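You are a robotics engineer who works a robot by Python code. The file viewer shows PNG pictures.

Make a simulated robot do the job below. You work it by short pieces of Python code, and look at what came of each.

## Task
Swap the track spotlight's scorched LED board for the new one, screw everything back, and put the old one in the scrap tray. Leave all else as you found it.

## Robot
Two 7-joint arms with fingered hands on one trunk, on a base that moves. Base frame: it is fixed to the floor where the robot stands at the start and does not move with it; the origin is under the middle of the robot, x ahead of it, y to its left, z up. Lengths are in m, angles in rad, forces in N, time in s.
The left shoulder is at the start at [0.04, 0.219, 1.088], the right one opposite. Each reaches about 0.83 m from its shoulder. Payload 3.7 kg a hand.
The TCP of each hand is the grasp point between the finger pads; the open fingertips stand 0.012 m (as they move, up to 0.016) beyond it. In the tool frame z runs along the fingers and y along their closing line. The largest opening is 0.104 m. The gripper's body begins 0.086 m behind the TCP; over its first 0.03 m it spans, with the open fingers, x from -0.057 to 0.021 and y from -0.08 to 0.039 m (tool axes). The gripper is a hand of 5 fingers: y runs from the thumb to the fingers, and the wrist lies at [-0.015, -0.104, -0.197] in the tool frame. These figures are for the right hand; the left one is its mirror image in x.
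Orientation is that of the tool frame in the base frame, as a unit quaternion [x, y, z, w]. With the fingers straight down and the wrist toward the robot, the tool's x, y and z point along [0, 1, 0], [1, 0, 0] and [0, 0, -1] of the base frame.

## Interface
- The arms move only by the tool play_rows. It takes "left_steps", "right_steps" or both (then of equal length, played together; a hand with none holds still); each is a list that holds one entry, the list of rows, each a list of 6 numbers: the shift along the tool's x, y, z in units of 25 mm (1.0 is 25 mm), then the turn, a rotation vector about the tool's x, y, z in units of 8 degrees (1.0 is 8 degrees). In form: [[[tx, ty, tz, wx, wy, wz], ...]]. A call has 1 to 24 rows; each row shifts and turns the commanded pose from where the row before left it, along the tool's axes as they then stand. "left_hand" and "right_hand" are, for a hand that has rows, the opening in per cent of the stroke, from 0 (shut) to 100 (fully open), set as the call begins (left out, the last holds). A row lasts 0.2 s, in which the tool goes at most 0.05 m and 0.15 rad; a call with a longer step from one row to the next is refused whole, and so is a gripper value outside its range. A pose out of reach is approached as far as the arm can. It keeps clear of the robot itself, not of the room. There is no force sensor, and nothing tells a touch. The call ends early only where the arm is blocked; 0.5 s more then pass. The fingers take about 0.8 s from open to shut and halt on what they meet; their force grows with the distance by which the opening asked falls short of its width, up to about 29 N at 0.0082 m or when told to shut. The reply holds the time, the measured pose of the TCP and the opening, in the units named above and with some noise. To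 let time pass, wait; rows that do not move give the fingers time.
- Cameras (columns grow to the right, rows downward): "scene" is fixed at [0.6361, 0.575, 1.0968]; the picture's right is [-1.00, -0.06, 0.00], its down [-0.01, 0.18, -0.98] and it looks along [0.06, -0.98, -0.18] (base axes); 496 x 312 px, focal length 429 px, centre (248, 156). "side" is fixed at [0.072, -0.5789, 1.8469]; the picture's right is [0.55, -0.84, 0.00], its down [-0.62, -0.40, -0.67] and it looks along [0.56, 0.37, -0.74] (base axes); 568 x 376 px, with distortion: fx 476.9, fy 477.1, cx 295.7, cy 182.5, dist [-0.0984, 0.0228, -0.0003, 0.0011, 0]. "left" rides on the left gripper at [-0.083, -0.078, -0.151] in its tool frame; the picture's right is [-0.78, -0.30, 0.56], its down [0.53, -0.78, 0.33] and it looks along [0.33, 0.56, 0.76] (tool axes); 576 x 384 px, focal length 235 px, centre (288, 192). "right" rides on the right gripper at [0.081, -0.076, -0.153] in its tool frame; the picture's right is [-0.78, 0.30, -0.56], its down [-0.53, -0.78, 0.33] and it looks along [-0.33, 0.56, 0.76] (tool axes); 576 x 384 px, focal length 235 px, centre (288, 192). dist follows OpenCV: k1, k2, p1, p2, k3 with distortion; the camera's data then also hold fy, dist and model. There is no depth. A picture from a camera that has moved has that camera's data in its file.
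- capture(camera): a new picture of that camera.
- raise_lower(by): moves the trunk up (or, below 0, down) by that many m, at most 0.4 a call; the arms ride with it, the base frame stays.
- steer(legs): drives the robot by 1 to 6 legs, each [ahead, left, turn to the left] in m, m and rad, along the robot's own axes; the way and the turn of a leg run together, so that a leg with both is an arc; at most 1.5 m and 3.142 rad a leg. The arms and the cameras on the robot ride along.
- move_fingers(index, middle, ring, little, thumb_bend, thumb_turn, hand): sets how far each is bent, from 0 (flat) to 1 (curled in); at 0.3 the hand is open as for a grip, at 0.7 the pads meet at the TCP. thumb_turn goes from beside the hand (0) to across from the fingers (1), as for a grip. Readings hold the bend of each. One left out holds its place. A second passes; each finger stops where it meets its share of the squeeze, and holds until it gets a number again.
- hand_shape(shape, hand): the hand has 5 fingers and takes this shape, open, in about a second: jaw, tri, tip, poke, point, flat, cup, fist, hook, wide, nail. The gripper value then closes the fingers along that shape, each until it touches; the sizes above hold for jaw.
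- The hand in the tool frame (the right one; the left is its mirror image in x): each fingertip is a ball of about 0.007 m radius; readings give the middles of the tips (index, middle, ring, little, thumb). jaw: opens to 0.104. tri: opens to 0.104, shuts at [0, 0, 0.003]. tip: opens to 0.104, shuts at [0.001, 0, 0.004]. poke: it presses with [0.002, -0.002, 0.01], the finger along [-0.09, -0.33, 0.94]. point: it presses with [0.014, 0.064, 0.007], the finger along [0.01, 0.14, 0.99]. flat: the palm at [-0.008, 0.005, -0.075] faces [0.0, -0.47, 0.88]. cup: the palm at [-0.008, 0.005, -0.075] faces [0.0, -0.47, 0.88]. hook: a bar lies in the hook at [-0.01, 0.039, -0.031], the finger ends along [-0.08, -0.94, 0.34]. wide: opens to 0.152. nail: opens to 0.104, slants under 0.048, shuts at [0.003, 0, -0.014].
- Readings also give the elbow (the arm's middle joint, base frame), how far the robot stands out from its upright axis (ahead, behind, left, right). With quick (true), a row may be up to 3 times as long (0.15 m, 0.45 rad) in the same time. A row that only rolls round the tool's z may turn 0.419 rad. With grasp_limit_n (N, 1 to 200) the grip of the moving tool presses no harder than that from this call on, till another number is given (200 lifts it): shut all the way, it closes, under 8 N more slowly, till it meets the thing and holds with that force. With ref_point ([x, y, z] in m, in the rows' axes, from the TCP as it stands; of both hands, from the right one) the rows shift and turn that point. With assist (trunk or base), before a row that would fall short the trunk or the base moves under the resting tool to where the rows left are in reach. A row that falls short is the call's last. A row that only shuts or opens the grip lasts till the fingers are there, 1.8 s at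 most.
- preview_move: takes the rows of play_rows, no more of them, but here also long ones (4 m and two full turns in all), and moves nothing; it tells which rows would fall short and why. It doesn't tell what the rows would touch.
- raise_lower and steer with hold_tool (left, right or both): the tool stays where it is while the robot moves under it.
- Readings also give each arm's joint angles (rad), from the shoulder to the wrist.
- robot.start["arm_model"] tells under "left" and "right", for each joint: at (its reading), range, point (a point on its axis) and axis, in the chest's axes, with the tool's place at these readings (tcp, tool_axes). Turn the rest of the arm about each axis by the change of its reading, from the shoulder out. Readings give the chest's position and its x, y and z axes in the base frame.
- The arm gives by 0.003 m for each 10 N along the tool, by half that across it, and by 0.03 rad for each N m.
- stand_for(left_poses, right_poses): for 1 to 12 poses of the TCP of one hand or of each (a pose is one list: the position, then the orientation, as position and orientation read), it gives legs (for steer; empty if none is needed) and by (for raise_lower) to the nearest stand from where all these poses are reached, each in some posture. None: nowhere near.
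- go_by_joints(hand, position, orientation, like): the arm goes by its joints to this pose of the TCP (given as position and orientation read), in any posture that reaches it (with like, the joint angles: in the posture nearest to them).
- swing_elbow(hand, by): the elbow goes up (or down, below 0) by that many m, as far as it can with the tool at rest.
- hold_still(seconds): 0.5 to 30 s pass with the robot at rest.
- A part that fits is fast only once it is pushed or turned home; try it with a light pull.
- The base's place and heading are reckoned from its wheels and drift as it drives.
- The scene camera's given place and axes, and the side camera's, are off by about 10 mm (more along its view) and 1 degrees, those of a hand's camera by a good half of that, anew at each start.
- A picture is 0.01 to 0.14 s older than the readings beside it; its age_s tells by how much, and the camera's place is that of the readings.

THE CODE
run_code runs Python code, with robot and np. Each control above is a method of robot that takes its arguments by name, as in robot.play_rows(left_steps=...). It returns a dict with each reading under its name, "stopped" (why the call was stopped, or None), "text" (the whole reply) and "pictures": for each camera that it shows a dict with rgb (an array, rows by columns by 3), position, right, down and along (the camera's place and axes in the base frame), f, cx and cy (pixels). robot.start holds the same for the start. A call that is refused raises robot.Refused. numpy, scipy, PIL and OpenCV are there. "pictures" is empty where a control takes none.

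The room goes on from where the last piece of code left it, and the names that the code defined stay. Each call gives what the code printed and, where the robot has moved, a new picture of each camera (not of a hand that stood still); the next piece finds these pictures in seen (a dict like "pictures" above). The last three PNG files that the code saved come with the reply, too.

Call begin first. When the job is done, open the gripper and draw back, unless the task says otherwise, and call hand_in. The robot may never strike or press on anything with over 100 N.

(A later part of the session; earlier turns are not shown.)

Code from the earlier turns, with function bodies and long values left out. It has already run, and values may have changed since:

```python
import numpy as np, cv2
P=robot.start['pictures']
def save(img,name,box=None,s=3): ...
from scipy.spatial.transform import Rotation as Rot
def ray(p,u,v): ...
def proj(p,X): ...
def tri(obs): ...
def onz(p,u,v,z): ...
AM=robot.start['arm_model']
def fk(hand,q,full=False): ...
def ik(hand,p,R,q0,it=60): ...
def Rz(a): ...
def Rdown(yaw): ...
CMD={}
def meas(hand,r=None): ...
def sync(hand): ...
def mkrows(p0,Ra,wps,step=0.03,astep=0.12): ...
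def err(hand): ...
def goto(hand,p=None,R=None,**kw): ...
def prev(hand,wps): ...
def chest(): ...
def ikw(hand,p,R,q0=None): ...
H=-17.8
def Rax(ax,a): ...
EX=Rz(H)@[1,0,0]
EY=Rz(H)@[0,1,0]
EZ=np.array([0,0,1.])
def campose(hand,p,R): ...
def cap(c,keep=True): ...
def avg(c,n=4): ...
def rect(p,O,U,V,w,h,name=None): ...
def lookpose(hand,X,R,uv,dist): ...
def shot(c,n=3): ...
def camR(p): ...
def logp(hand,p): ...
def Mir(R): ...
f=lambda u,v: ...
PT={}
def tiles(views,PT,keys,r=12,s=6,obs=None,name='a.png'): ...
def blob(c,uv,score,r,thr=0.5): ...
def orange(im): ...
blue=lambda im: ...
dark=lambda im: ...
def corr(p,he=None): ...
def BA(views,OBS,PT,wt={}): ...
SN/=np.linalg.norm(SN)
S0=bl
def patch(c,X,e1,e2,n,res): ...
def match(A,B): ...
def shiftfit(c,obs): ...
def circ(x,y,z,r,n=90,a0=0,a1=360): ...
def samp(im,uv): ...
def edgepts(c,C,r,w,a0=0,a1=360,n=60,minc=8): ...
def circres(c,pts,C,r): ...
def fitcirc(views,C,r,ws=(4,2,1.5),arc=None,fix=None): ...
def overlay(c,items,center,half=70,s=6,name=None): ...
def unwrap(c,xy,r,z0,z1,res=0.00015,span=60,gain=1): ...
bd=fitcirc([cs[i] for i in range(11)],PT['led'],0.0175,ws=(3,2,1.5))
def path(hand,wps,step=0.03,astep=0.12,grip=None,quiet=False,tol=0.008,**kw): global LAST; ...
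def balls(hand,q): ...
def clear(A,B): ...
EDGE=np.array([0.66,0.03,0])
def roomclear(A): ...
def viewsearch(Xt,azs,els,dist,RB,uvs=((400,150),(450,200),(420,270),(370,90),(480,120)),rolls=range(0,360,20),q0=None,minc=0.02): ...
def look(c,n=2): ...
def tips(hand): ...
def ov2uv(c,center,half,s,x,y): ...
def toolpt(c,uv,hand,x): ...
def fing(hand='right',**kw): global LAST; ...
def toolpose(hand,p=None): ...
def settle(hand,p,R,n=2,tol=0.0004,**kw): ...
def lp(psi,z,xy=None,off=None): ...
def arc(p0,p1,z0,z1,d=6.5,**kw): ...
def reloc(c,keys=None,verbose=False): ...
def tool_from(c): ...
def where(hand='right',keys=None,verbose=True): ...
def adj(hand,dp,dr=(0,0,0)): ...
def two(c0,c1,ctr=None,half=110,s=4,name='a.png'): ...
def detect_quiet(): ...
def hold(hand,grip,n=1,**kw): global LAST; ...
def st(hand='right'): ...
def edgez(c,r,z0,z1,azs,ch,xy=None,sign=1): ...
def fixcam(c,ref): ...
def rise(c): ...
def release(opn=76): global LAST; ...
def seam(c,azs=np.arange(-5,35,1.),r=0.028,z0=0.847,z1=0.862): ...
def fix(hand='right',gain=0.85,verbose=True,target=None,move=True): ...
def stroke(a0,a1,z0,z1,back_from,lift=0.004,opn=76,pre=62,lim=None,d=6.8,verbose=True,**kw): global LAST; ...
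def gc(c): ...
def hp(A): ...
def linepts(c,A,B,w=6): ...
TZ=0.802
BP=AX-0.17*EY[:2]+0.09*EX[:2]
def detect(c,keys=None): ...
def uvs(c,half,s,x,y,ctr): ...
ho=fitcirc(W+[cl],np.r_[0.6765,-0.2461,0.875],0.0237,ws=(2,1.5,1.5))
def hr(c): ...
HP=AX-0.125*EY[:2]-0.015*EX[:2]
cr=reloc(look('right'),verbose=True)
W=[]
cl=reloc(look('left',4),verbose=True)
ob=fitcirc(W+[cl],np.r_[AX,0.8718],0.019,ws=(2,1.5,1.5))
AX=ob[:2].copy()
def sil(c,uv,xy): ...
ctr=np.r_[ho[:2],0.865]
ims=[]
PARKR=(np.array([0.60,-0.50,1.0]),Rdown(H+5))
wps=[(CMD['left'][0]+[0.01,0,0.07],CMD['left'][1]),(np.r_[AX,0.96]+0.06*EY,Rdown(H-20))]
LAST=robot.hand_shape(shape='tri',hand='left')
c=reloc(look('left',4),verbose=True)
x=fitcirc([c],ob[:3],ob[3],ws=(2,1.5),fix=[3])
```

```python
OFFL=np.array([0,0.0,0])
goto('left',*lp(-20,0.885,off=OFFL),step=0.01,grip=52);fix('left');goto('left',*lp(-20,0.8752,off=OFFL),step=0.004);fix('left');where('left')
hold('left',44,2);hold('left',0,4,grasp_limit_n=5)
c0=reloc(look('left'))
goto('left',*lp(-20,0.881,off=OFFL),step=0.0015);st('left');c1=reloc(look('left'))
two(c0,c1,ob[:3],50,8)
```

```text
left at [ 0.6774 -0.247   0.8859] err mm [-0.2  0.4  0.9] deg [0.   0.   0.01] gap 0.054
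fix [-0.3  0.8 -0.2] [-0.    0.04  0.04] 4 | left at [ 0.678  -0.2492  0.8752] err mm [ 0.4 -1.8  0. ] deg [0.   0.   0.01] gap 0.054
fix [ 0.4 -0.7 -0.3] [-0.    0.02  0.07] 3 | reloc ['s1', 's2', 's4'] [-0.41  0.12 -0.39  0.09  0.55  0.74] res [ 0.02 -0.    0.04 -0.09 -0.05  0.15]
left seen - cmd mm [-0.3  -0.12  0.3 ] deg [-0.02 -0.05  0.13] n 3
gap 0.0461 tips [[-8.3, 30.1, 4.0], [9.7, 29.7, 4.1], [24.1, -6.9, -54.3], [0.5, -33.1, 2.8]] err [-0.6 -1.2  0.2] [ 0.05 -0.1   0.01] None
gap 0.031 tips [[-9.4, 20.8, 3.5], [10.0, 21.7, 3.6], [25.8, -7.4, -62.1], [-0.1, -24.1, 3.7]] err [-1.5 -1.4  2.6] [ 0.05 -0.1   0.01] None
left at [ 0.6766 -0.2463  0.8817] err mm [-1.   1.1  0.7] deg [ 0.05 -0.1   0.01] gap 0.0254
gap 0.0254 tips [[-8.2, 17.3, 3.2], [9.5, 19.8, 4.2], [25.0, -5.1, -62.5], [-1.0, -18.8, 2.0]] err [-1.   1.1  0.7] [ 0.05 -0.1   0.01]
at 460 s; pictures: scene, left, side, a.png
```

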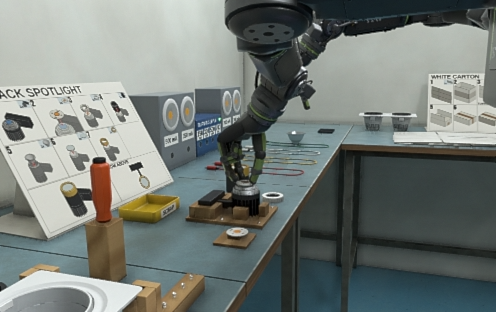

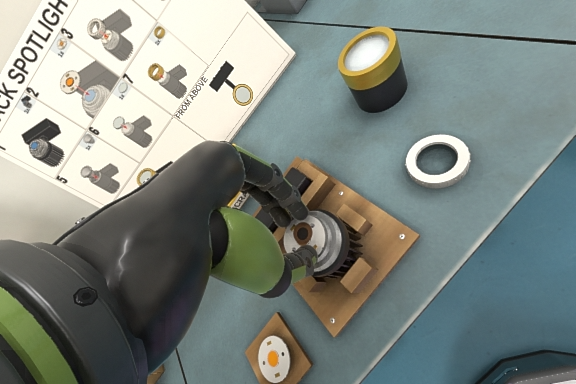

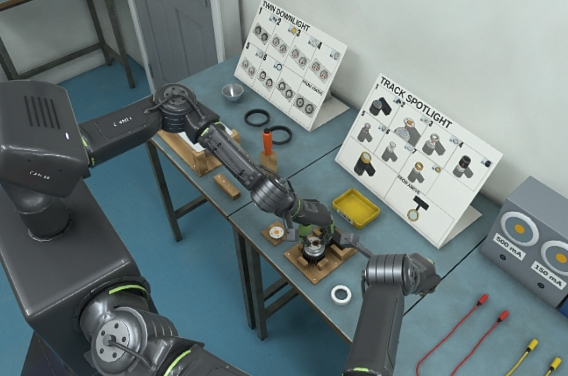

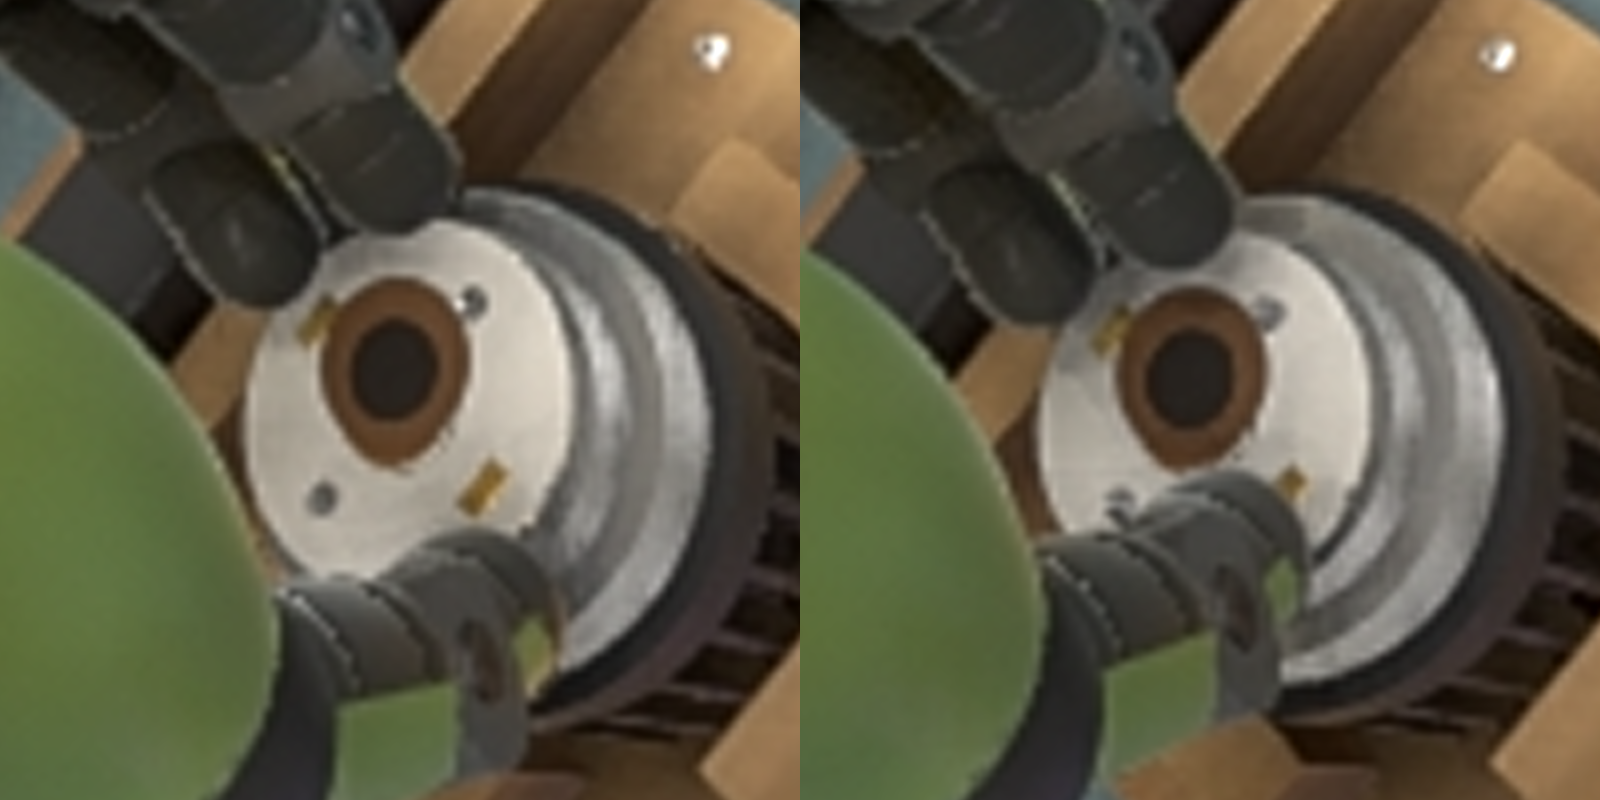

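```python
hold('left',52,2,grasp_limit_n=12)
def roomclear(A):
    u=(A[:,:3]-EDGE)@EX;dz=A[:,2]-(TZ+0.015)
    d=np.where(u>0,dz,np.hypot(u,np.maximum(dz,0)))-A[:,3]
    O=np.array([[.858,.027,z,.025] for z in(.83,.87,.91,.96)]+[[*AX,z,.033] for z in(.83,.86)]+[[*BP,.84,.042]])
    return min(d.min(),clear(A,O),((A[:,:3]-S0)@SN-A[:,3]).min())
def viewsearch(hand,Xt,azs,els,dist,RB,uvs,rolls=range(0,360,15),minc=0.02):
    out=[];c0=corr({**campose(hand,np.zeros(3),np.eye(3)),'cam':hand});sg=1 if hand=='right' else -1
    for az in azs:
      for el in els:
        dv=-(Rz(H+az)@[np.cos(np.radians(el)),0,np.sin(np.radians(el))])
        for uv in uvs:
            o,d=ray(c0,*uv);Ra=Rot.align_vectors([dv],[d])[0].as_matrix()
            for ro_ in rolls:
                R=Rax(dv,ro_)@Ra;p=Xt-dv*dist-R@o
                hb=np.array([np.r_[p+R@[sg*x,y,z],r_] for x,y,z,r_ in[(-.015,-.104,-.197,.052),(-.015,-.03,-.10,.045),(-.017,.035,-.02,.035),(0,-.04,0,.015),(.082,-.08,-.165,.03)]])
                if min(roomclear(hb),clear(hb,RB))<minc:continue
                q,ok=ikw(hand,p,R)
                if not ok:continue
                B=balls(hand,q);cl=min(roomclear(B),clear(B,RB))
                rg=np.array(AM[hand]['range']);mg=np.minimum(q-rg[:,0],rg[:,1]-q).min()
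                if cl>minc:out.append((round(float(cl),3),round(float(mg),2),az,el,uv,round(np.degrees(Rot.from_matrix(R@meas(hand)[1].T).magnitude())),p,R,q))
    return sorted(out,key=lambda t:-min(t[0],.05)-0.05*min(t[1],.4)+t[5]*1e-4)
out=viewsearch('right',np.r_[AX,0.87],(-100,-115,-130,-145),(10,18),0.21,balls('left',LAST['left_joint angles']),((126,200),(156,270),(96,120),(76,260),(76,190)))
for o in out[:8]:print(o[:7],np.round(o[8],2),np.round(Rz(-H)@o[7][:,2],2))
```

```text
gap 0.054 tips [[-8.1, 34.1, 3.6], [8.1, 34.3, 5.1], [24.6, -6.1, -56.0], [-1.0, -35.4, 2.7]] err [-0.5  0.7  0.4] [ 0.05 -0.1   0.01] None
(0.052, 0.32, -115, 18, (76, 260), 93, array([ 0.7159, -0.3335,  0.9815])) [ 1.11  0.83 -1.64  1.22 -2.51 -1.04 -2.68] [ 0.53  0.79 -0.31]
(0.051, 0.52, -100, 18, (76, 190), 138, array([ 0.5287, -0.2476,  0.8919])) [ 1.42  1.02 -2.05  1.75 -0.54  0.87 -1.35] [ 0.    1.   -0.01]
(0.058, 0.56, -115, 18, (96, 120), 142, array([ 0.5298, -0.2073,  0.9016])) [ 1.2   1.1  -1.93  1.95 -0.39  0.47 -1.67] [0.17 0.97 0.18]
(0.052, 0.52, -115, 18, (76, 190), 143, array([ 0.5315, -0.2125,  0.8794])) [ 1.35  1.06 -2.05  2.   -0.77  0.42 -1.1 ] [ 0.23  0.97 -0.03]
(0.051, 0.66, -115, 10, (96, 120), 144, array([ 0.5273, -0.21  ,  0.8917])) [ 1.05  1.08 -1.86  1.85 -0.12  0.56 -2.04] [0.15 0.94 0.31]
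(0.051, 0.51, -100, 18, (76, 260), 147, array([ 0.5332, -0.2465,  0.8911])) [ 1.5   0.97 -2.06  1.76 -0.65  0.93 -0.91] [ 0.07  0.98 -0.19]
(0.049, 0.54, -100, 18, (96, 120), 141, array([ 0.5297, -0.2427,  0.9206])) [ 1.36  1.03 -2.02  1.71 -0.29  0.93 -1.67] [-0.02  0.98  0.21]
(0.056, 0.53, -100, 10, (76, 190), 152, array([ 0.5334, -0.2466,  0.9133])) [ 1.37  1.   -2.04  1.65 -0.26  1.02 -1.42] [0.08 0.98 0.16]
at 462 s; pictures: scene, left, side
```

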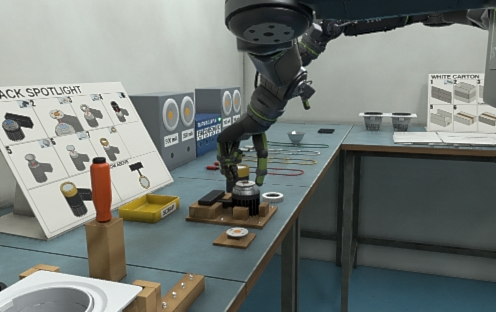

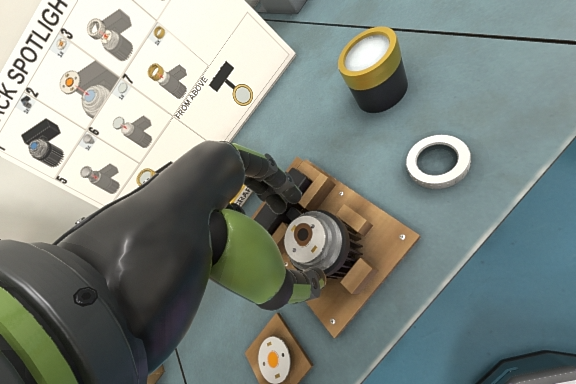

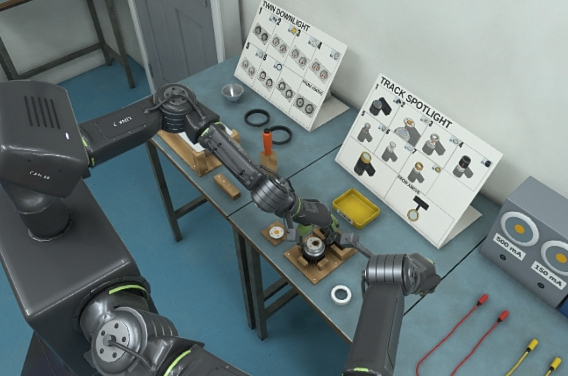

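```python
out=viewsearch('right',np.r_[AX,0.87],(-115,-130,-145,-160),(12,20),0.22,balls('left',LAST['left_joint angles']),((126,200),(156,270),(96,120),(76,260),(76,190)),minc=0.01)
out=[o for o in out if o[5]<70]
for o in out[:8]:print(o[:7],np.round(o[8],2),np.round(Rz(-H)@o[7][:,2],2))
```

```text
(0.051, 0.09, -160, 20, (156, 270), 66, array([ 0.6416, -0.3369,  0.9261])) [-0.16  0.3  -0.14  1.93 -2.77 -0.05 -2.9 ] [ 0.82  0.4  -0.41]
(0.058, 0.07, -145, 20, (126, 200), 61, array([ 0.6628, -0.3596,  0.9347])) [ 0.09  0.75 -0.39  1.89 -2.8   0.02 -2.86] [ 0.75  0.34 -0.56]
(0.054, 0.05, -145, 20, (76, 190), 59, array([ 0.6534, -0.3861,  0.9364])) [-0.04  0.59 -0.2   1.93 -2.81  0.08 -2.95] [ 0.8   0.25 -0.54]
(0.051, 0.06, -145, 20, (156, 270), 67, array([ 0.6662, -0.3425,  0.9274])) [ 0.08  0.66 -0.41  1.74 -2.81 -0.24 -2.51] [ 0.69  0.6  -0.41]
(0.053, 0.05, -145, 12, (126, 200), 67, array([ 0.6544, -0.3636,  0.9245])) [ 0.01  0.68 -0.35  1.8  -2.81 -0.21 -2.88] [ 0.81  0.38 -0.45]
(0.059, 0.05, -145, 20, (76, 260), 67, array([ 0.6573, -0.3773,  0.9444])) [-0.04  0.56 -0.22  1.84 -2.81 -0.15 -2.77] [ 0.82  0.41 -0.4 ]
(0.049, 0.05, -145, 12, (76, 190), 66, array([ 0.6449, -0.3894,  0.9249])) [-0.09  0.55 -0.19  1.83 -2.81 -0.17 -2.95] [ 0.86  0.29 -0.42]
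(0.046, 0.06, -145, 20, (76, 260), 64, array([ 0.6494, -0.3891,  0.914 ])) [-0.1   0.42 -0.12  1.83 -2.8  -0.06 -2.67] [ 0.8   0.42 -0.43]
at 462 s; pictures: none, as the robot has not moved
```

```python
fix('left');goto('left',*lp(-20,0.8727,off=OFFL),step=0.003);fix('left');where('left')
hold('left',44,2);hold('left',0,4,grasp_limit_n=11)
c0,_,_=where('left');s0=avg('scene',4)
goto('left',*lp(-20,0.8767,off=OFFL),step=0.001);st('left');c1,_,_=where('left');s1=avg('scene',4)
two(c0,c1,ob[:3],50,8)
save(np.hstack([s0['rgb'][150:215,215:275],s1['rgb'][150:215,215:275]]),'b.png',s=12)
```

```text
fix [-0.1  0.4  0.1] [ 0.01 -0.06  0.04] 4 | left at [ 0.6776 -0.2488  0.8723] err mm [-0.  -1.4 -0.4] deg [0.   0.   0.01] gap 0.054
fix [ 0.1 -0.4  0.1] [0.04 0.   0.07] 3 | reloc ['s1', 's2', 's4'] [-0.39  0.06  0.6   0.04 -0.01  0.14] res [-0.03 -0.    0.14  0.   -0.13 -0.  ]
left seen - cmd mm [-0.15  0.37  0.02] deg [-0.   -0.06  0.12] n 3
gap 0.0457 tips [[-7.8, 29.3, 4.2], [8.4, 30.6, 3.8], [25.0, -7.5, -55.2], [0.2, -32.0, 3.7]] err [ 2.3 -0.9  0. ] [ 0.05 -0.1   0.01] None
gap 0.0311 tips [[-9.5, 21.0, 4.1], [7.8, 21.1, 2.4], [25.2, -6.1, -62.4], [0.2, -24.7, 3.1]] err [ 1.9 -0.8  0.2] [ 0.05 -0.1   0.01] None
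reloc ['s1', 's2', 's4'] [-0.41  0.03  0.5  -0.17 -0.01  0.67] res [ 0.03  0.02  0.11 -0.01 -0.2  -0.  ]
left seen - cmd mm [ 0.02  0.56 -0.19] deg [ 0.   -0.05  0.13] n 3
left at [ 0.6777 -0.2463  0.8754] err mm [ 0.1  1.1 -1.3] deg [ 0.05 -0.1   0.01] gap 0.0311
gap 0.0311 tips [[-9.4, 22.1, 3.7], [8.9, 20.8, 4.3], [25.2, -4.9, -65.2], [1.5, -24.0, 2.4]] err [ 0.1  1.1 -1.3] [ 0.05 -0.1   0.01]
reloc ['s1', 's2', 's4'] [-0.28 -0.34 -0.54 -0.52  0.41  1.2 ] res [ 0.09 -0.02  0.05 -0.1  -0.13  0.16]
left seen - cmd mm [ 0.35  0.96 -1.11] deg [ 0.11 -0.05  0.07] n 3
at 468 s; pictures: scene, left, side, a.png, b.png
```

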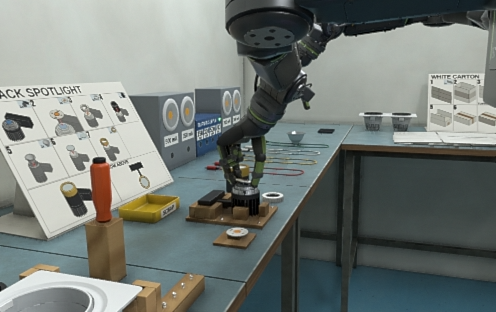

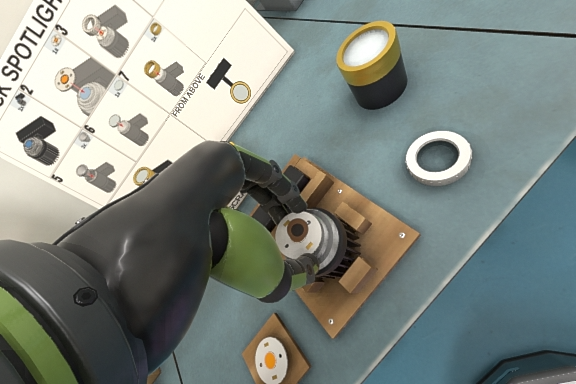

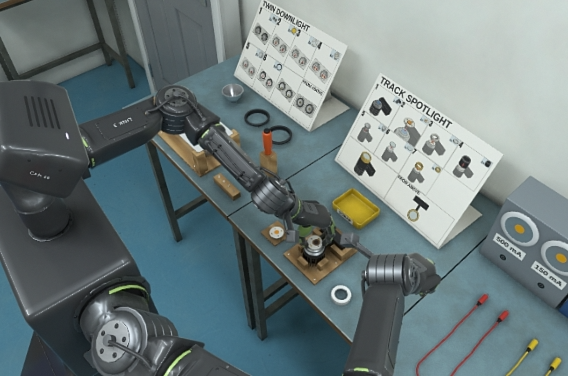

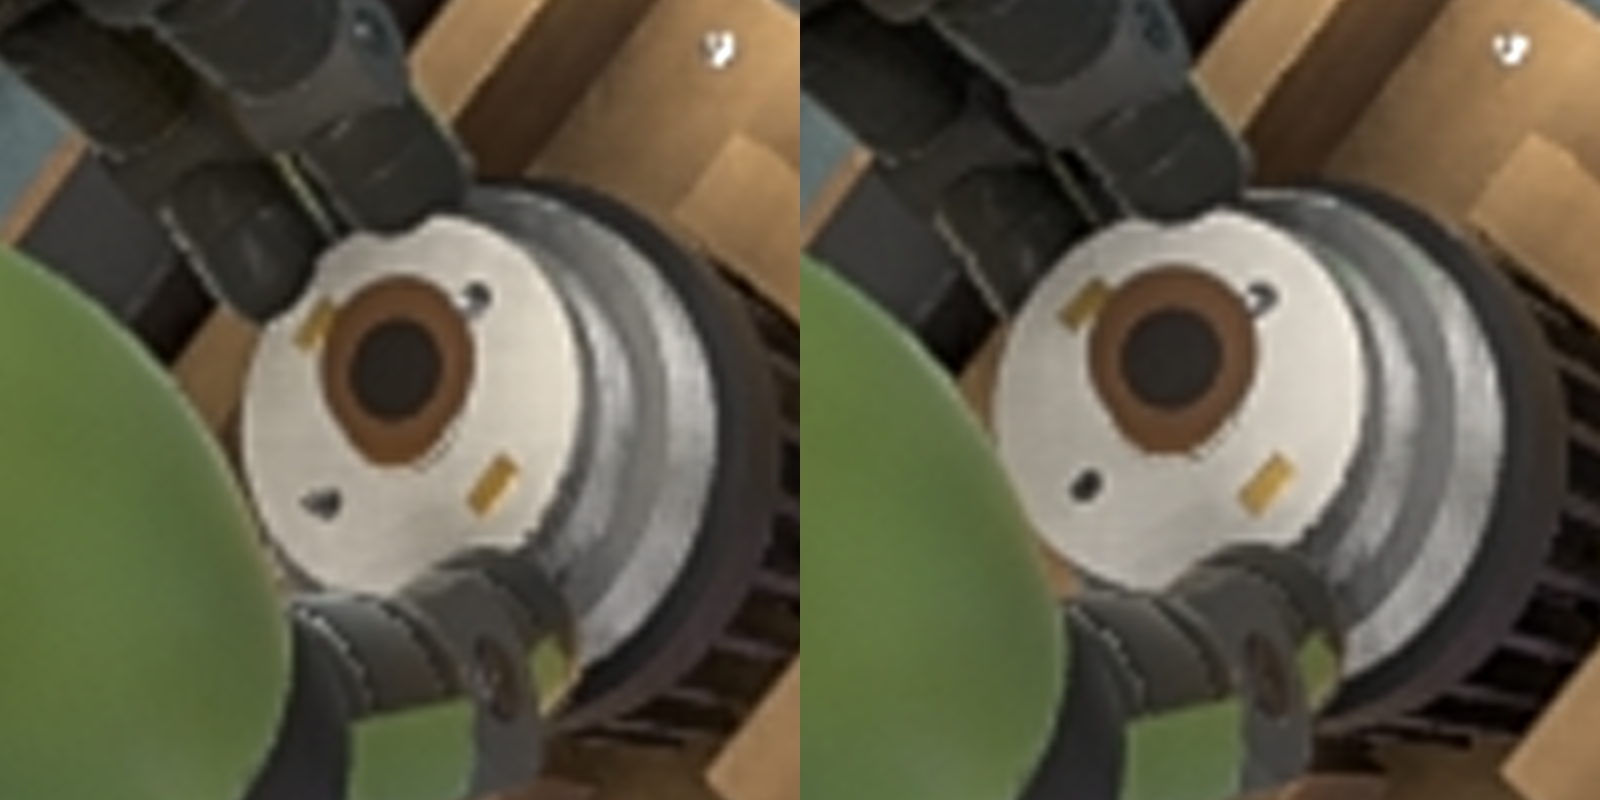

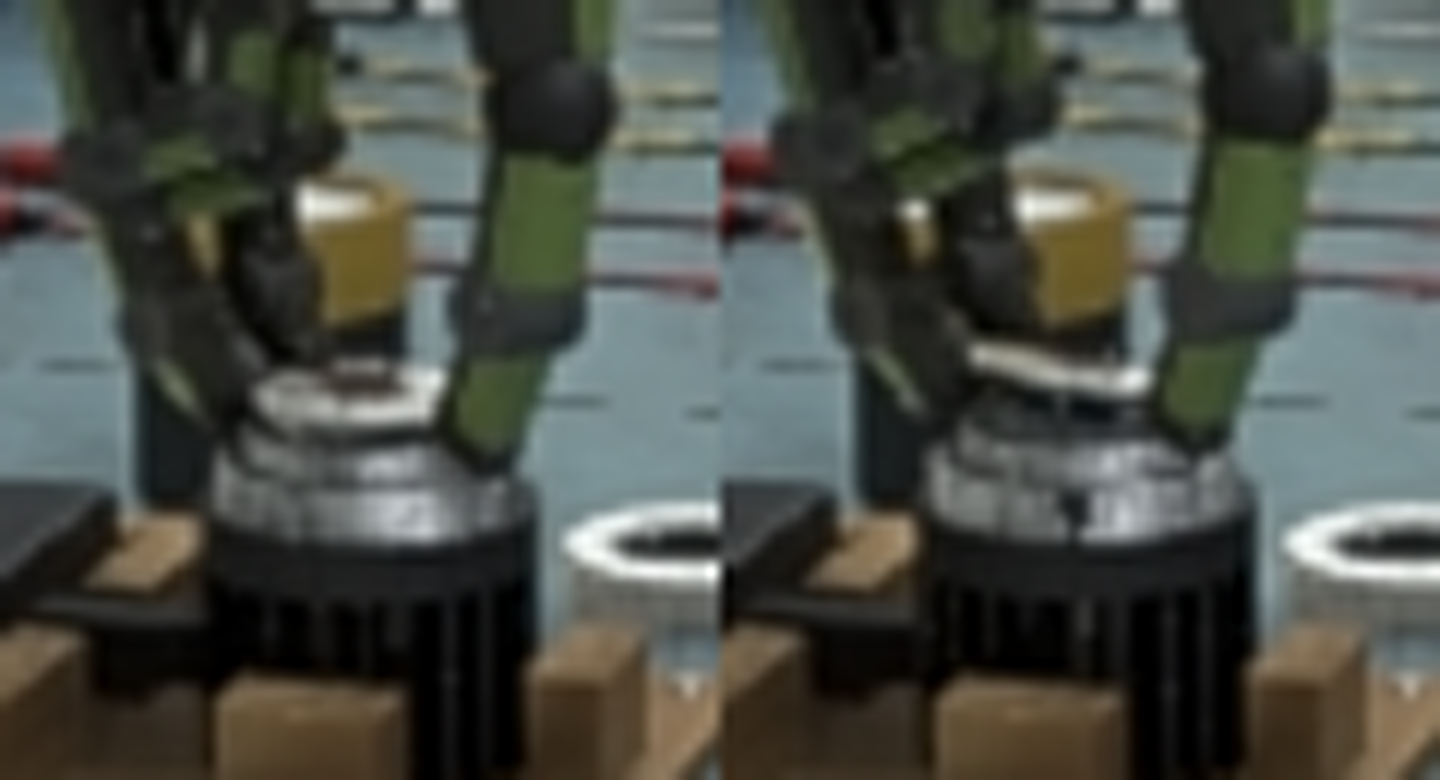

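```python
goto('left',*lp(-20,0.882,off=OFFL),step=0.001);st('left');c0,_,_=where('left');s0=avg('scene',4)
goto('left',*lp(-20,0.892,off=OFFL),step=0.002);st('left');c1,_,_=where('left');s1=avg('scene',4)
two(c0,c1,ob[:3],50,8)
save(np.hstack([s0['rgb'][150:215,215:275],s1['rgb'][150:215,215:275]]),'b.png',s=12)
```

```text
left at [ 0.6782 -0.2483  0.8824] err mm [ 0.6 -0.9  0.4] deg [ 0.05 -0.1   0.01] gap 0.0037
gap 0.0037 tips [[-8.9, 8.1, 3.6], [8.5, 9.7, 4.1], [25.4, -6.7, -55.8], [-0.1, -9.3, 3.4]] err [ 0.6 -0.9  0.4] [ 0.05 -0.1   0.01]
reloc ['s1', 's2', 's4'] [ 0.27  0.75 -0.87  0.35 -0.04  1.13] res [ 0.09 -0.07  0.02 -0.02 -0.14  0.17]
left seen - cmd mm [ 0.53 -0.04  0.27] deg [ 0.04 -0.06  0.12] n 3
left at [ 0.6769 -0.2483  0.8923] err mm [-0.7 -0.9  0.3] deg [ 0.05 -0.1   0.01] gap 0.0012
gap 0.0012 tips [[-8.6, 4.7, 4.2], [8.4, 6.4, 3.3], [25.3, -5.0, -66.3], [-0.4, -6.1, 1.4]] err [-0.7 -0.9  0.3] [ 0.05 -0.1   0.01]
reloc ['s1', 's2', 's3', 's4'] [-0.52  1.02 -0.57  0.46  0.44  0.72] res [ 0.2   0.08  0.01  0.03 -0.01 -0.5  -0.23  0.18]
left seen - cmd mm [-0.8   0.52 -0.54] deg [ 0.04 -0.01  0.07] n 4
at 471 s; pictures: scene, left, side, a.png, b.png
```

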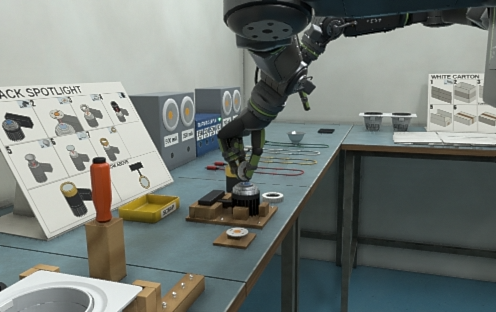

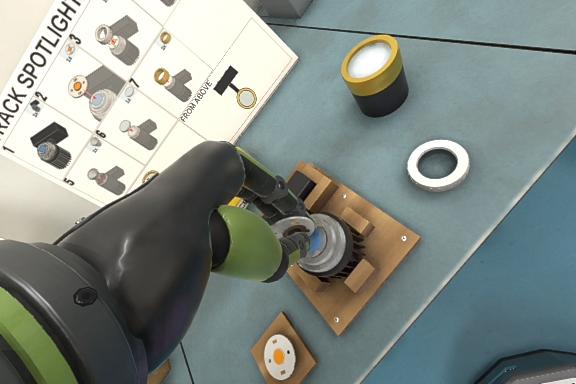

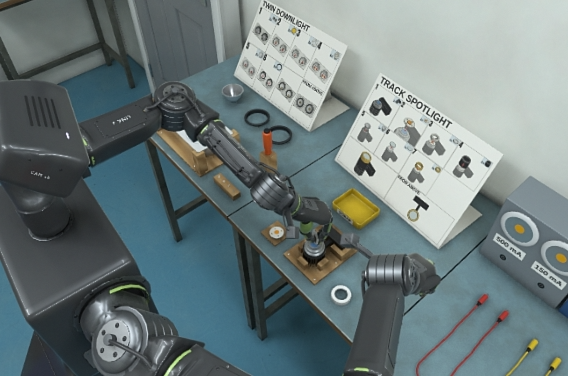

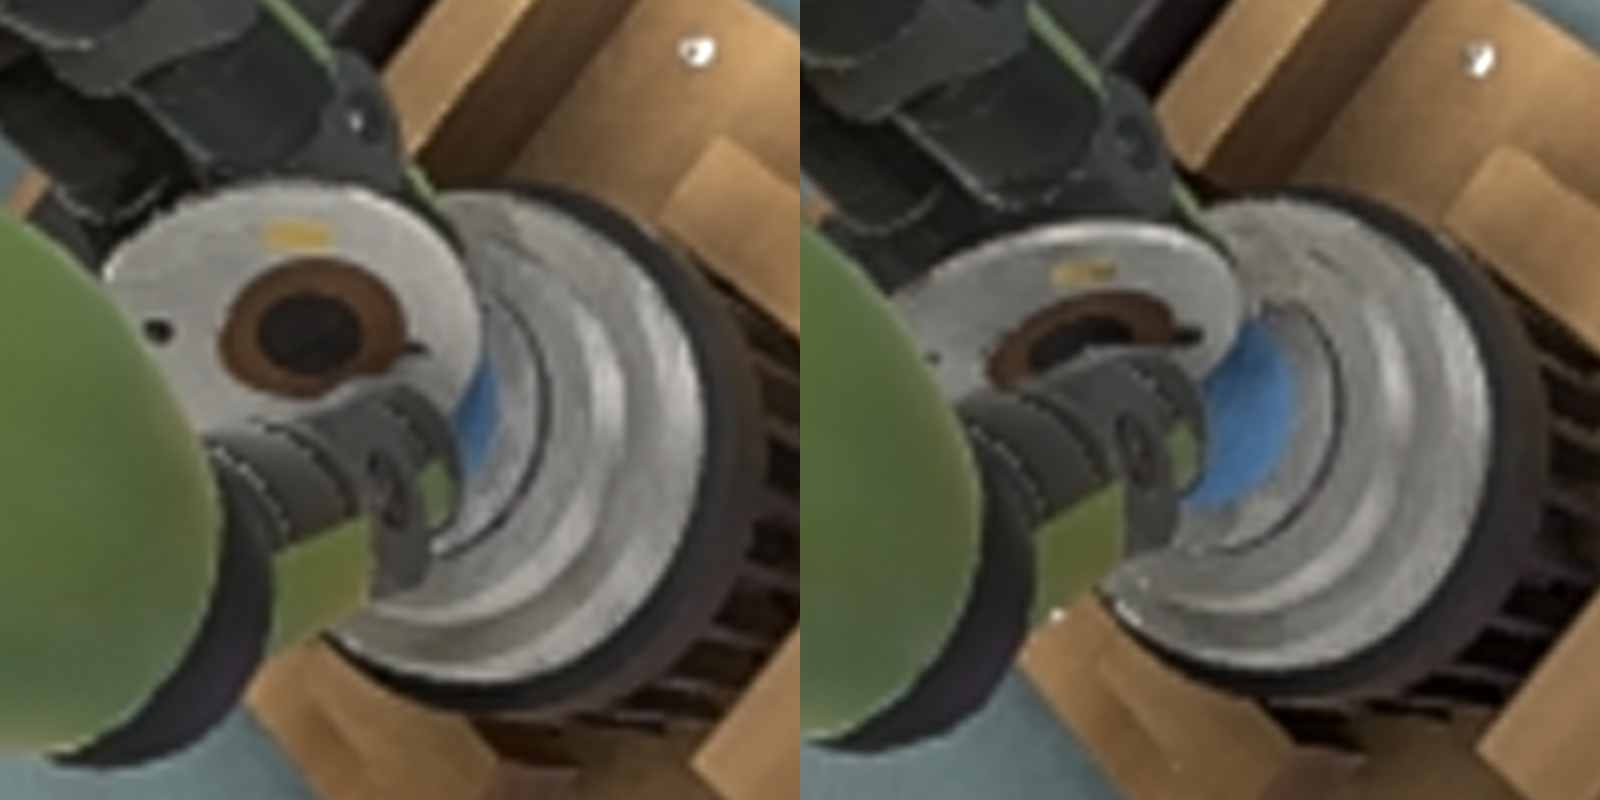

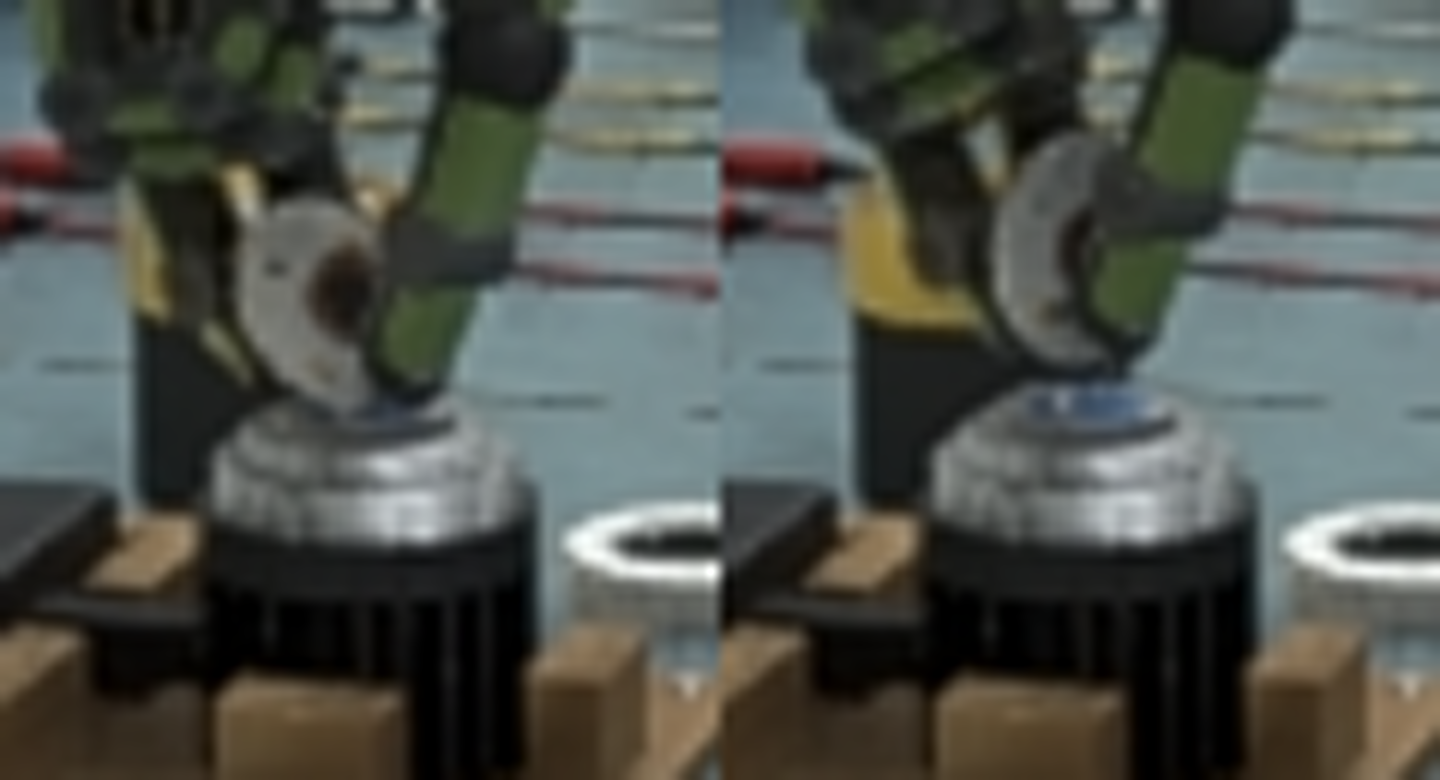

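```python
goto('left',*lp(-20,0.94,off=OFFL),step=0.01);st('left')
PV=[]
Xp=np.r_[AX,0.87]
for R,uv,d in((Rdown(H-30),(440,170),0.185),(Rax(EY,-20)@Rdown(H),(440,220),0.19),(Rax(EX,15)@Rdown(H-45),(440,190),0.19)):
    p=lookpose('left',Xp,R,uv,d);q,ok=ikw('left',p,R);B=balls('left',q);print(p,ok,roomclear(B),clear(B,balls('right',LAST['right_joint angles'])))
    if ok and roomclear(B)>0.01 and p[2]>0.885:
        path('left',[(p+[0,0,0.03],R),(p,R)],step=0.02,astep=0.08);PV.append(reloc(look('left',5),verbose=True));goto('left',p+[0,0,0.03],quiet=True)
st('left')
save(np.hstack([overlay(c,[],Xp,42,7) for c in PV]),'a.png',s=1)
```

```text
left at [ 0.6755 -0.2477  0.9423] err mm [-2.1 -0.3  2.3] deg [ 0.05 -0.1   0.01] gap 0.0012
gap 0.0012 tips [[-8.6, 4.7, 4.2], [8.4, 6.4, 3.3], [25.3, -5.0, -66.3], [-0.4, -6.1, 1.4]] err [-2.1 -0.3  2.3] [ 0.05 -0.1   0.01]
[ 0.7699 -0.1764  0.8875] True 0.05556207568258477 0.22377574680457005
left at [ 0.7704 -0.1768  0.8891] err mm [ 0.5 -0.4  1.6] deg [ 0.15 -0.07 -0.26] gap 0.0003
reloc ['s1', 's2', 's3', 's4'] [-0.99  0.73  0.9   0.38  0.59  1.21] res [ 0.16  0.05 -0.06 -0.03 -0.09  0.03 -0.02 -0.04]
[ 0.7274 -0.1596  0.9126] True 0.059616352788572816 0.18450278971502945
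left at [ 0.7282 -0.1617  0.9154] err mm [ 0.8 -2.1  2.8] deg [ 0.03  0.03 -0.13] gap 0.0003
reloc ['s1', 's3', 's4'] [-1.18  0.71 -0.23  0.94  0.53  0.4 ] res [ 0.11  0.02 -0.16 -0.09  0.    0.1 ]
[ 0.7806 -0.222   0.913 ] True 0.07194828779380139 0.17367015271418657
left at [ 0.7809 -0.2226  0.9138] err mm [ 0.3 -0.6  0.8] deg [-0.2   0.21 -0.23] gap 0.0003
reloc ['s1', 's2', 's3', 's4'] [-0.2   0.52 -0.36  0.62  0.12  0.85] res [ 0.03 -0.02 -0.12 -0.02  0.02  0.13  0.11 -0.05]
gap 0.0003 tips [[-8.0, 5.3, 3.8], [9.1, 6.2, 3.1], [25.1, -4.5, -65.2], [0.7, -6.3, 2.2]] err [ 1.2 -0.2  0.8] [-0.2   0.21 -0.23]
at 483 s; pictures: scene, left, side, a.png
```

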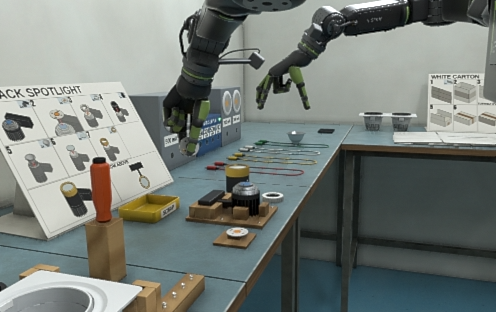

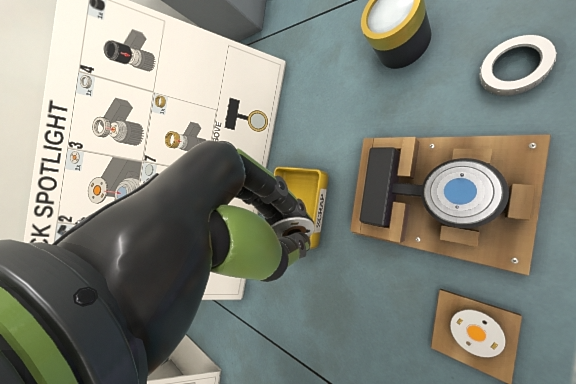

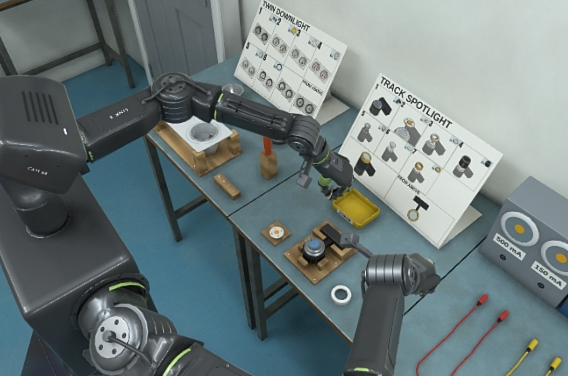

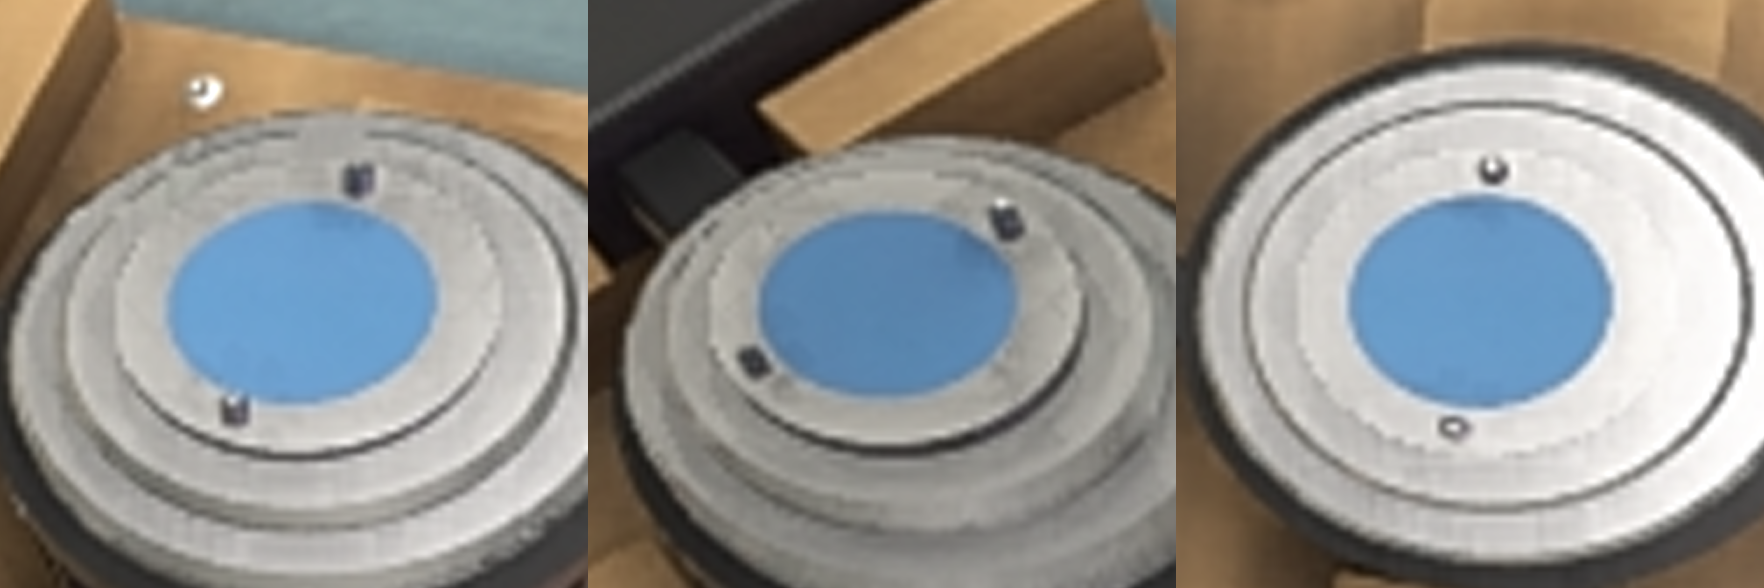

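```python
pad=fitcirc(PV,np.r_[AX,0.8695],0.0105,ws=(4,2,1.5))
pA=tri([(PV[0],*uvs(PV[0],42,7,235,410,Xp)),(PV[1],*uvs(PV[1],42,7,753-588,361,Xp)),(PV[2],*uvs(PV[2],42,7,1453-1176,428,Xp))])
pB=tri([(PV[0],*uvs(PV[0],42,7,358,179,Xp)),(PV[1],*uvs(PV[1],42,7,1007-588,220,Xp)),(PV[2],*uvs(PV[2],42,7,1493-1176,169,Xp))])
print(pA,pB,(pA[0]+pB[0])/2,np.linalg.norm(pA[0]-pB[0]),np.degrees(np.arctan2(*(pA[0]-pB[0])[1::-1])))
save(np.hstack([c['rgb'][190:270,250:340] for c in [c1]+PV+[look('left')]]),'a.png',s=4)
save(avg('scene',4),'b.png',(160,110,220,170),10)
```

```text
circle [ 0.6773 -0.2467  0.8697  0.0104] mad mm 0.07
(array([ 0.6805, -0.2348,  0.8714]), [array([-0.2,  0.1]), array([-0.1, -0. ]), array([ 0.2, -0.1])]) (array([ 0.6742, -0.2589,  0.8713]), [array([ 0. , -0.2]), array([-0.1,  0.2]), array([-0., -0.])]) [ 0.6773 -0.2468  0.8713] 0.024988504039682717 75.30357870624199
at 483 s; pictures: a.png, b.png
```

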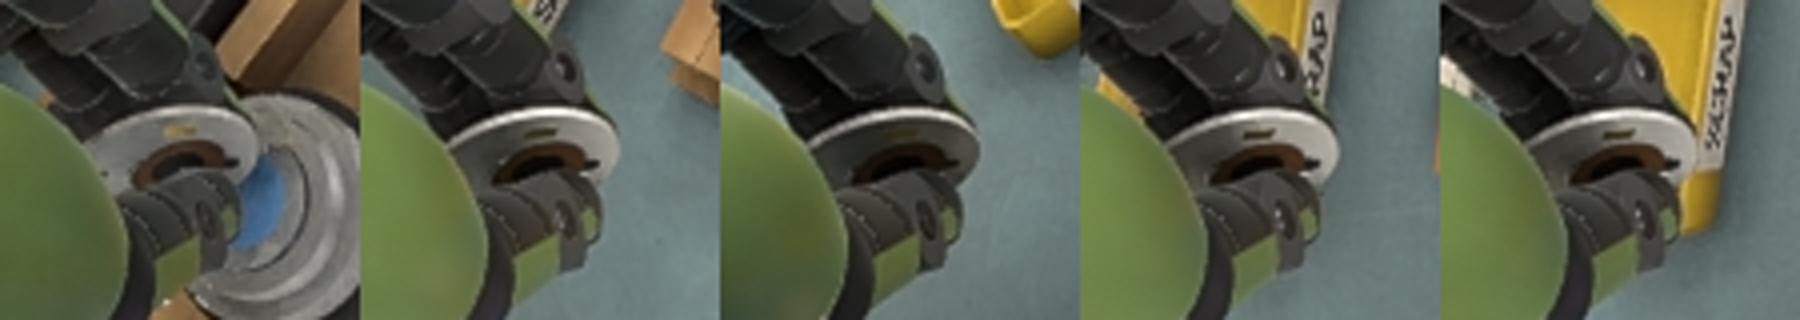

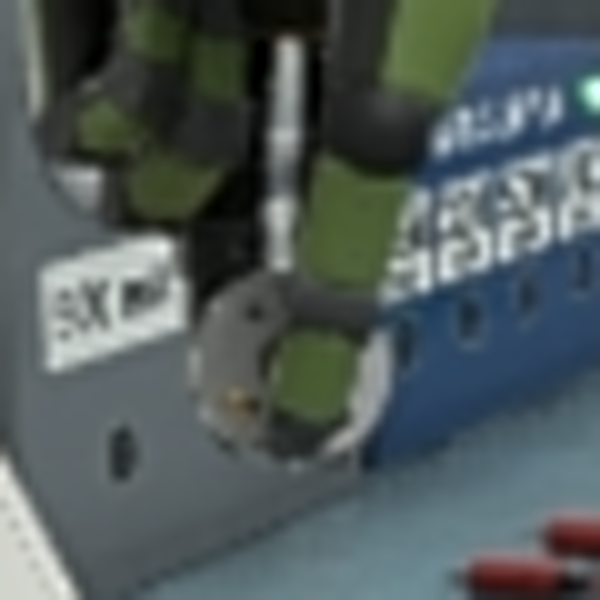

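```python
AX=np.array([0.6773,-0.2468]);PIN=np.array([pA[0],pB[0]]);SEAT=0.8697
NB=bd[:2].copy()
q=LAST['right_joint angles'];RB=[]
for psi in(0,10,25):
    for z in(0.82,0.88):
        q_,ok=ikw('right',*lp(psi,z,NB),q);RB.append(balls('right',q_));print(psi,z,ok,np.round(q_,2))
RB=np.vstack(RB)
def roomclear(A):
    u=(A[:,:3]-EDGE)@EX;dz=A[:,2]-(TZ+0.015)
    d=np.where(u>0,dz,np.hypot(u,np.maximum(dz,0)))-A[:,3]
    O=np.array([[.858,.027,z,.025] for z in(.83,.87,.91,.96)]+[[*AX,z,.033] for z in(.83,.86)]+[[*BP,.84,.042]]+[[*DL[i],.85,.04] for i in range(len(DL))])
    return min(d.min(),clear(A,O),((A[:,:3]-S0)@SN-A[:,3]).min())
DL=[onz(P['side'],u,v,0.87)[:2] for u,v in((197,152),(170,125),(155,110),(215,140),(232,133))];print(DL)
out=viewsearch('left',np.r_[NB,0.82],(120,135,150,165),(15,25),0.22,RB,((450,200),(420,270),(480,120),(500,260),(500,190)),minc=0.012)
out=[o for o in out if o[5]<90]
for o in out[:8]:print(o[:7],np.round(o[8],2),np.round(Rz(-H)@o[7][:,2],2))
```

```text
0 0.82 True [ 1.42  0.1  -2.    1.58 -2.44  1.21 -1.31]
0 0.88 True [ 1.56  0.12 -1.97  1.68 -2.31  1.26 -1.33]
10 0.82 True [ 1.43  0.15 -2.02  1.61 -2.47  1.09 -1.44]
10 0.88 True [ 1.58  0.17 -1.98  1.71 -2.34  1.13 -1.46]
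25 0.82 True [ 1.46  0.21 -2.04  1.63 -2.47  0.88 -1.67]
25 0.88 True [ 1.59  0.24 -2.01  1.72 -2.33  0.93 -1.7 ]
[array([0.7614, 0.2205]), array([0.8076, 0.3742]), array([0.8358, 0.4685]), array([0.8311, 0.2091]), array([0.8842, 0.1855])]
(0.039, 0.82, 135, 25, (500, 260), 73, array([ 0.7544, -0.0444,  0.911 ])) [ 0.04  0.48 -0.25  1.7  -0.72  0.39  1.18] [ 0.73 -0.51 -0.46]
(0.038, 0.97, 120, 25, (500, 190), 69, array([ 0.777 , -0.0608,  0.9139])) [ 0.59  0.86 -1.    1.54  0.1   0.45  0.49] [ 0.67 -0.52 -0.53]
(0.037, 0.72, 135, 25, (500, 190), 64, array([ 0.7619, -0.0298,  0.9004])) [ 0.03  0.54 -0.27  1.79 -1.25  0.25  1.56] [ 0.75 -0.34 -0.57]
(0.035, 0.92, 120, 15, (480, 120), 77, array([ 0.7735, -0.0425,  0.917 ])) [ 0.25  0.7  -0.5   1.59 -0.5   0.53  0.53] [ 0.83 -0.41 -0.37]
(0.033, 0.84, 120, 25, (480, 120), 66, array([ 0.7829, -0.0544,  0.9173])) [ 0.57  0.89 -0.94  1.67 -0.24  0.24  0.54] [ 0.77 -0.34 -0.54]
(0.027, 0.72, 135, 15, (480, 120), 66, array([ 0.7604, -0.0084,  0.8891])) [ 0.45  0.99 -1.13  1.8  -1.7  -0.51  2.15] [ 0.85 -0.2  -0.49]
(0.027, 0.65, 135, 15, (500, 190), 76, array([ 0.7475, -0.0284,  0.9105])) [-0.05  0.25  0.01  1.71 -1.05  0.66  1.02] [ 0.85 -0.39 -0.37]
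(0.025, 0.89, 120, 25, (480, 120), 57, array([ 0.7937, -0.0387,  0.8894])) [ 0.57  0.9  -0.97  1.63 -0.13  0.18  0.67] [ 0.69 -0.33 -0.65]
at 483 s; pictures: none, as the robot has not moved
```

```python
OBSN=(out[0][6],out[0][7])
wps=[(np.array([0.78,-0.14,0.99]),Rax(EY,-20)@Rdown(H-30)),(OBSN[0]+[0,-0.01,0.05],OBSN[1]),OBSN];print(prev('left',wps))
path('left',wps[:2],step=0.025,astep=0.09);B=balls('left',LAST['left_joint angles']);print(LAST['left_elbow'],LAST['left_joint angles'],roomclear(B))
if roomclear(B-[0,0,0.05,0])>0.015: goto('left',*OBSN,step=0.015)
B=balls('left',LAST['left_joint angles']);print(roomclear(B),clear(B,RB))
sync('right');PSI0=9.3
wps=[lp(5,0.97,AX-0.05*EY[:2]),lp(PSI0,0.95,NB),lp(PSI0,0.86,NB)];print(prev('right',wps))
path('right',wps,grip=50);fix()
cr=reloc(look('right',4),verbose=True);cl=reloc(look('left',4),verbose=True)
x=fitcirc([cr,cl],bd[:3],bd[3],ws=(2,1.5),fix=[3]);print((x-bd)*1000)
save(np.hstack([overlay(cl,[circ(*bd),tips('right')],np.r_[NB,0.83],80,5),overlay(cr,[circ(*bd)],np.r_[NB,0.82],50,8)]),'a.png',s=1)
```

```text
every row is in reach
left fingertips at the last pose, as now bent (base frame): [[0.752, -0.054, 0.913], [0.765, -0.044, 0.915], [0.74, 0.018, 0.938], [0.746, 0.03, 0.94], [0.755, -0.043, 0.905]]
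left at [ 0.7558 -0.0528  0.962 ] err mm [1.4 1.6 1. ] deg [-0.12  0.08 -0.16] gap 0.0002
[0.4842, 0.3821, 1.0247] [0.435, 0.925, -0.916, 1.834, -1.972, -0.347, 2.822] 0.06187166405308441
left at [ 0.7554 -0.0448  0.9109] err mm [ 1.  -0.4 -0.1] deg [-0.1   0.06 -0.4 ] gap 0.0002
0.044327809102254326 0.039530684325989635
every row is in reach
right fingertips at the last pose, as now bent (base frame): [[0.747, -0.124, 0.856], [0.746, -0.142, 0.856], [0.679, -0.149, 0.915], [0.676, -0.16, 0.922], [0.631, -0.116, 0.858]]
right at [ 0.6913 -0.1231  0.8595] err mm [ 6.2  1.4 -0.5] deg [ 0.41  0.05 -0.01] gap 0.0518
fix [ 5.6 -0.4 -0.8] [ 0.44  0.04 -0.07] 2 | reloc ['s2'] [-0.47 -0.17  0.19 -0.33  0.34 -0.44] res [0.01 0.03]
reloc ['s3'] [-1.21 -0.5   0.19 -0.39  0.22 -1.2 ] res [ 0.03 -0.04]
circle [ 0.6854 -0.1246  0.8165  0.0193] mad mm 0.09
[-0.0241 -0.0468  0.4374  0.    ]
at 494 s; pictures: scene, right, left, side, a.png
```

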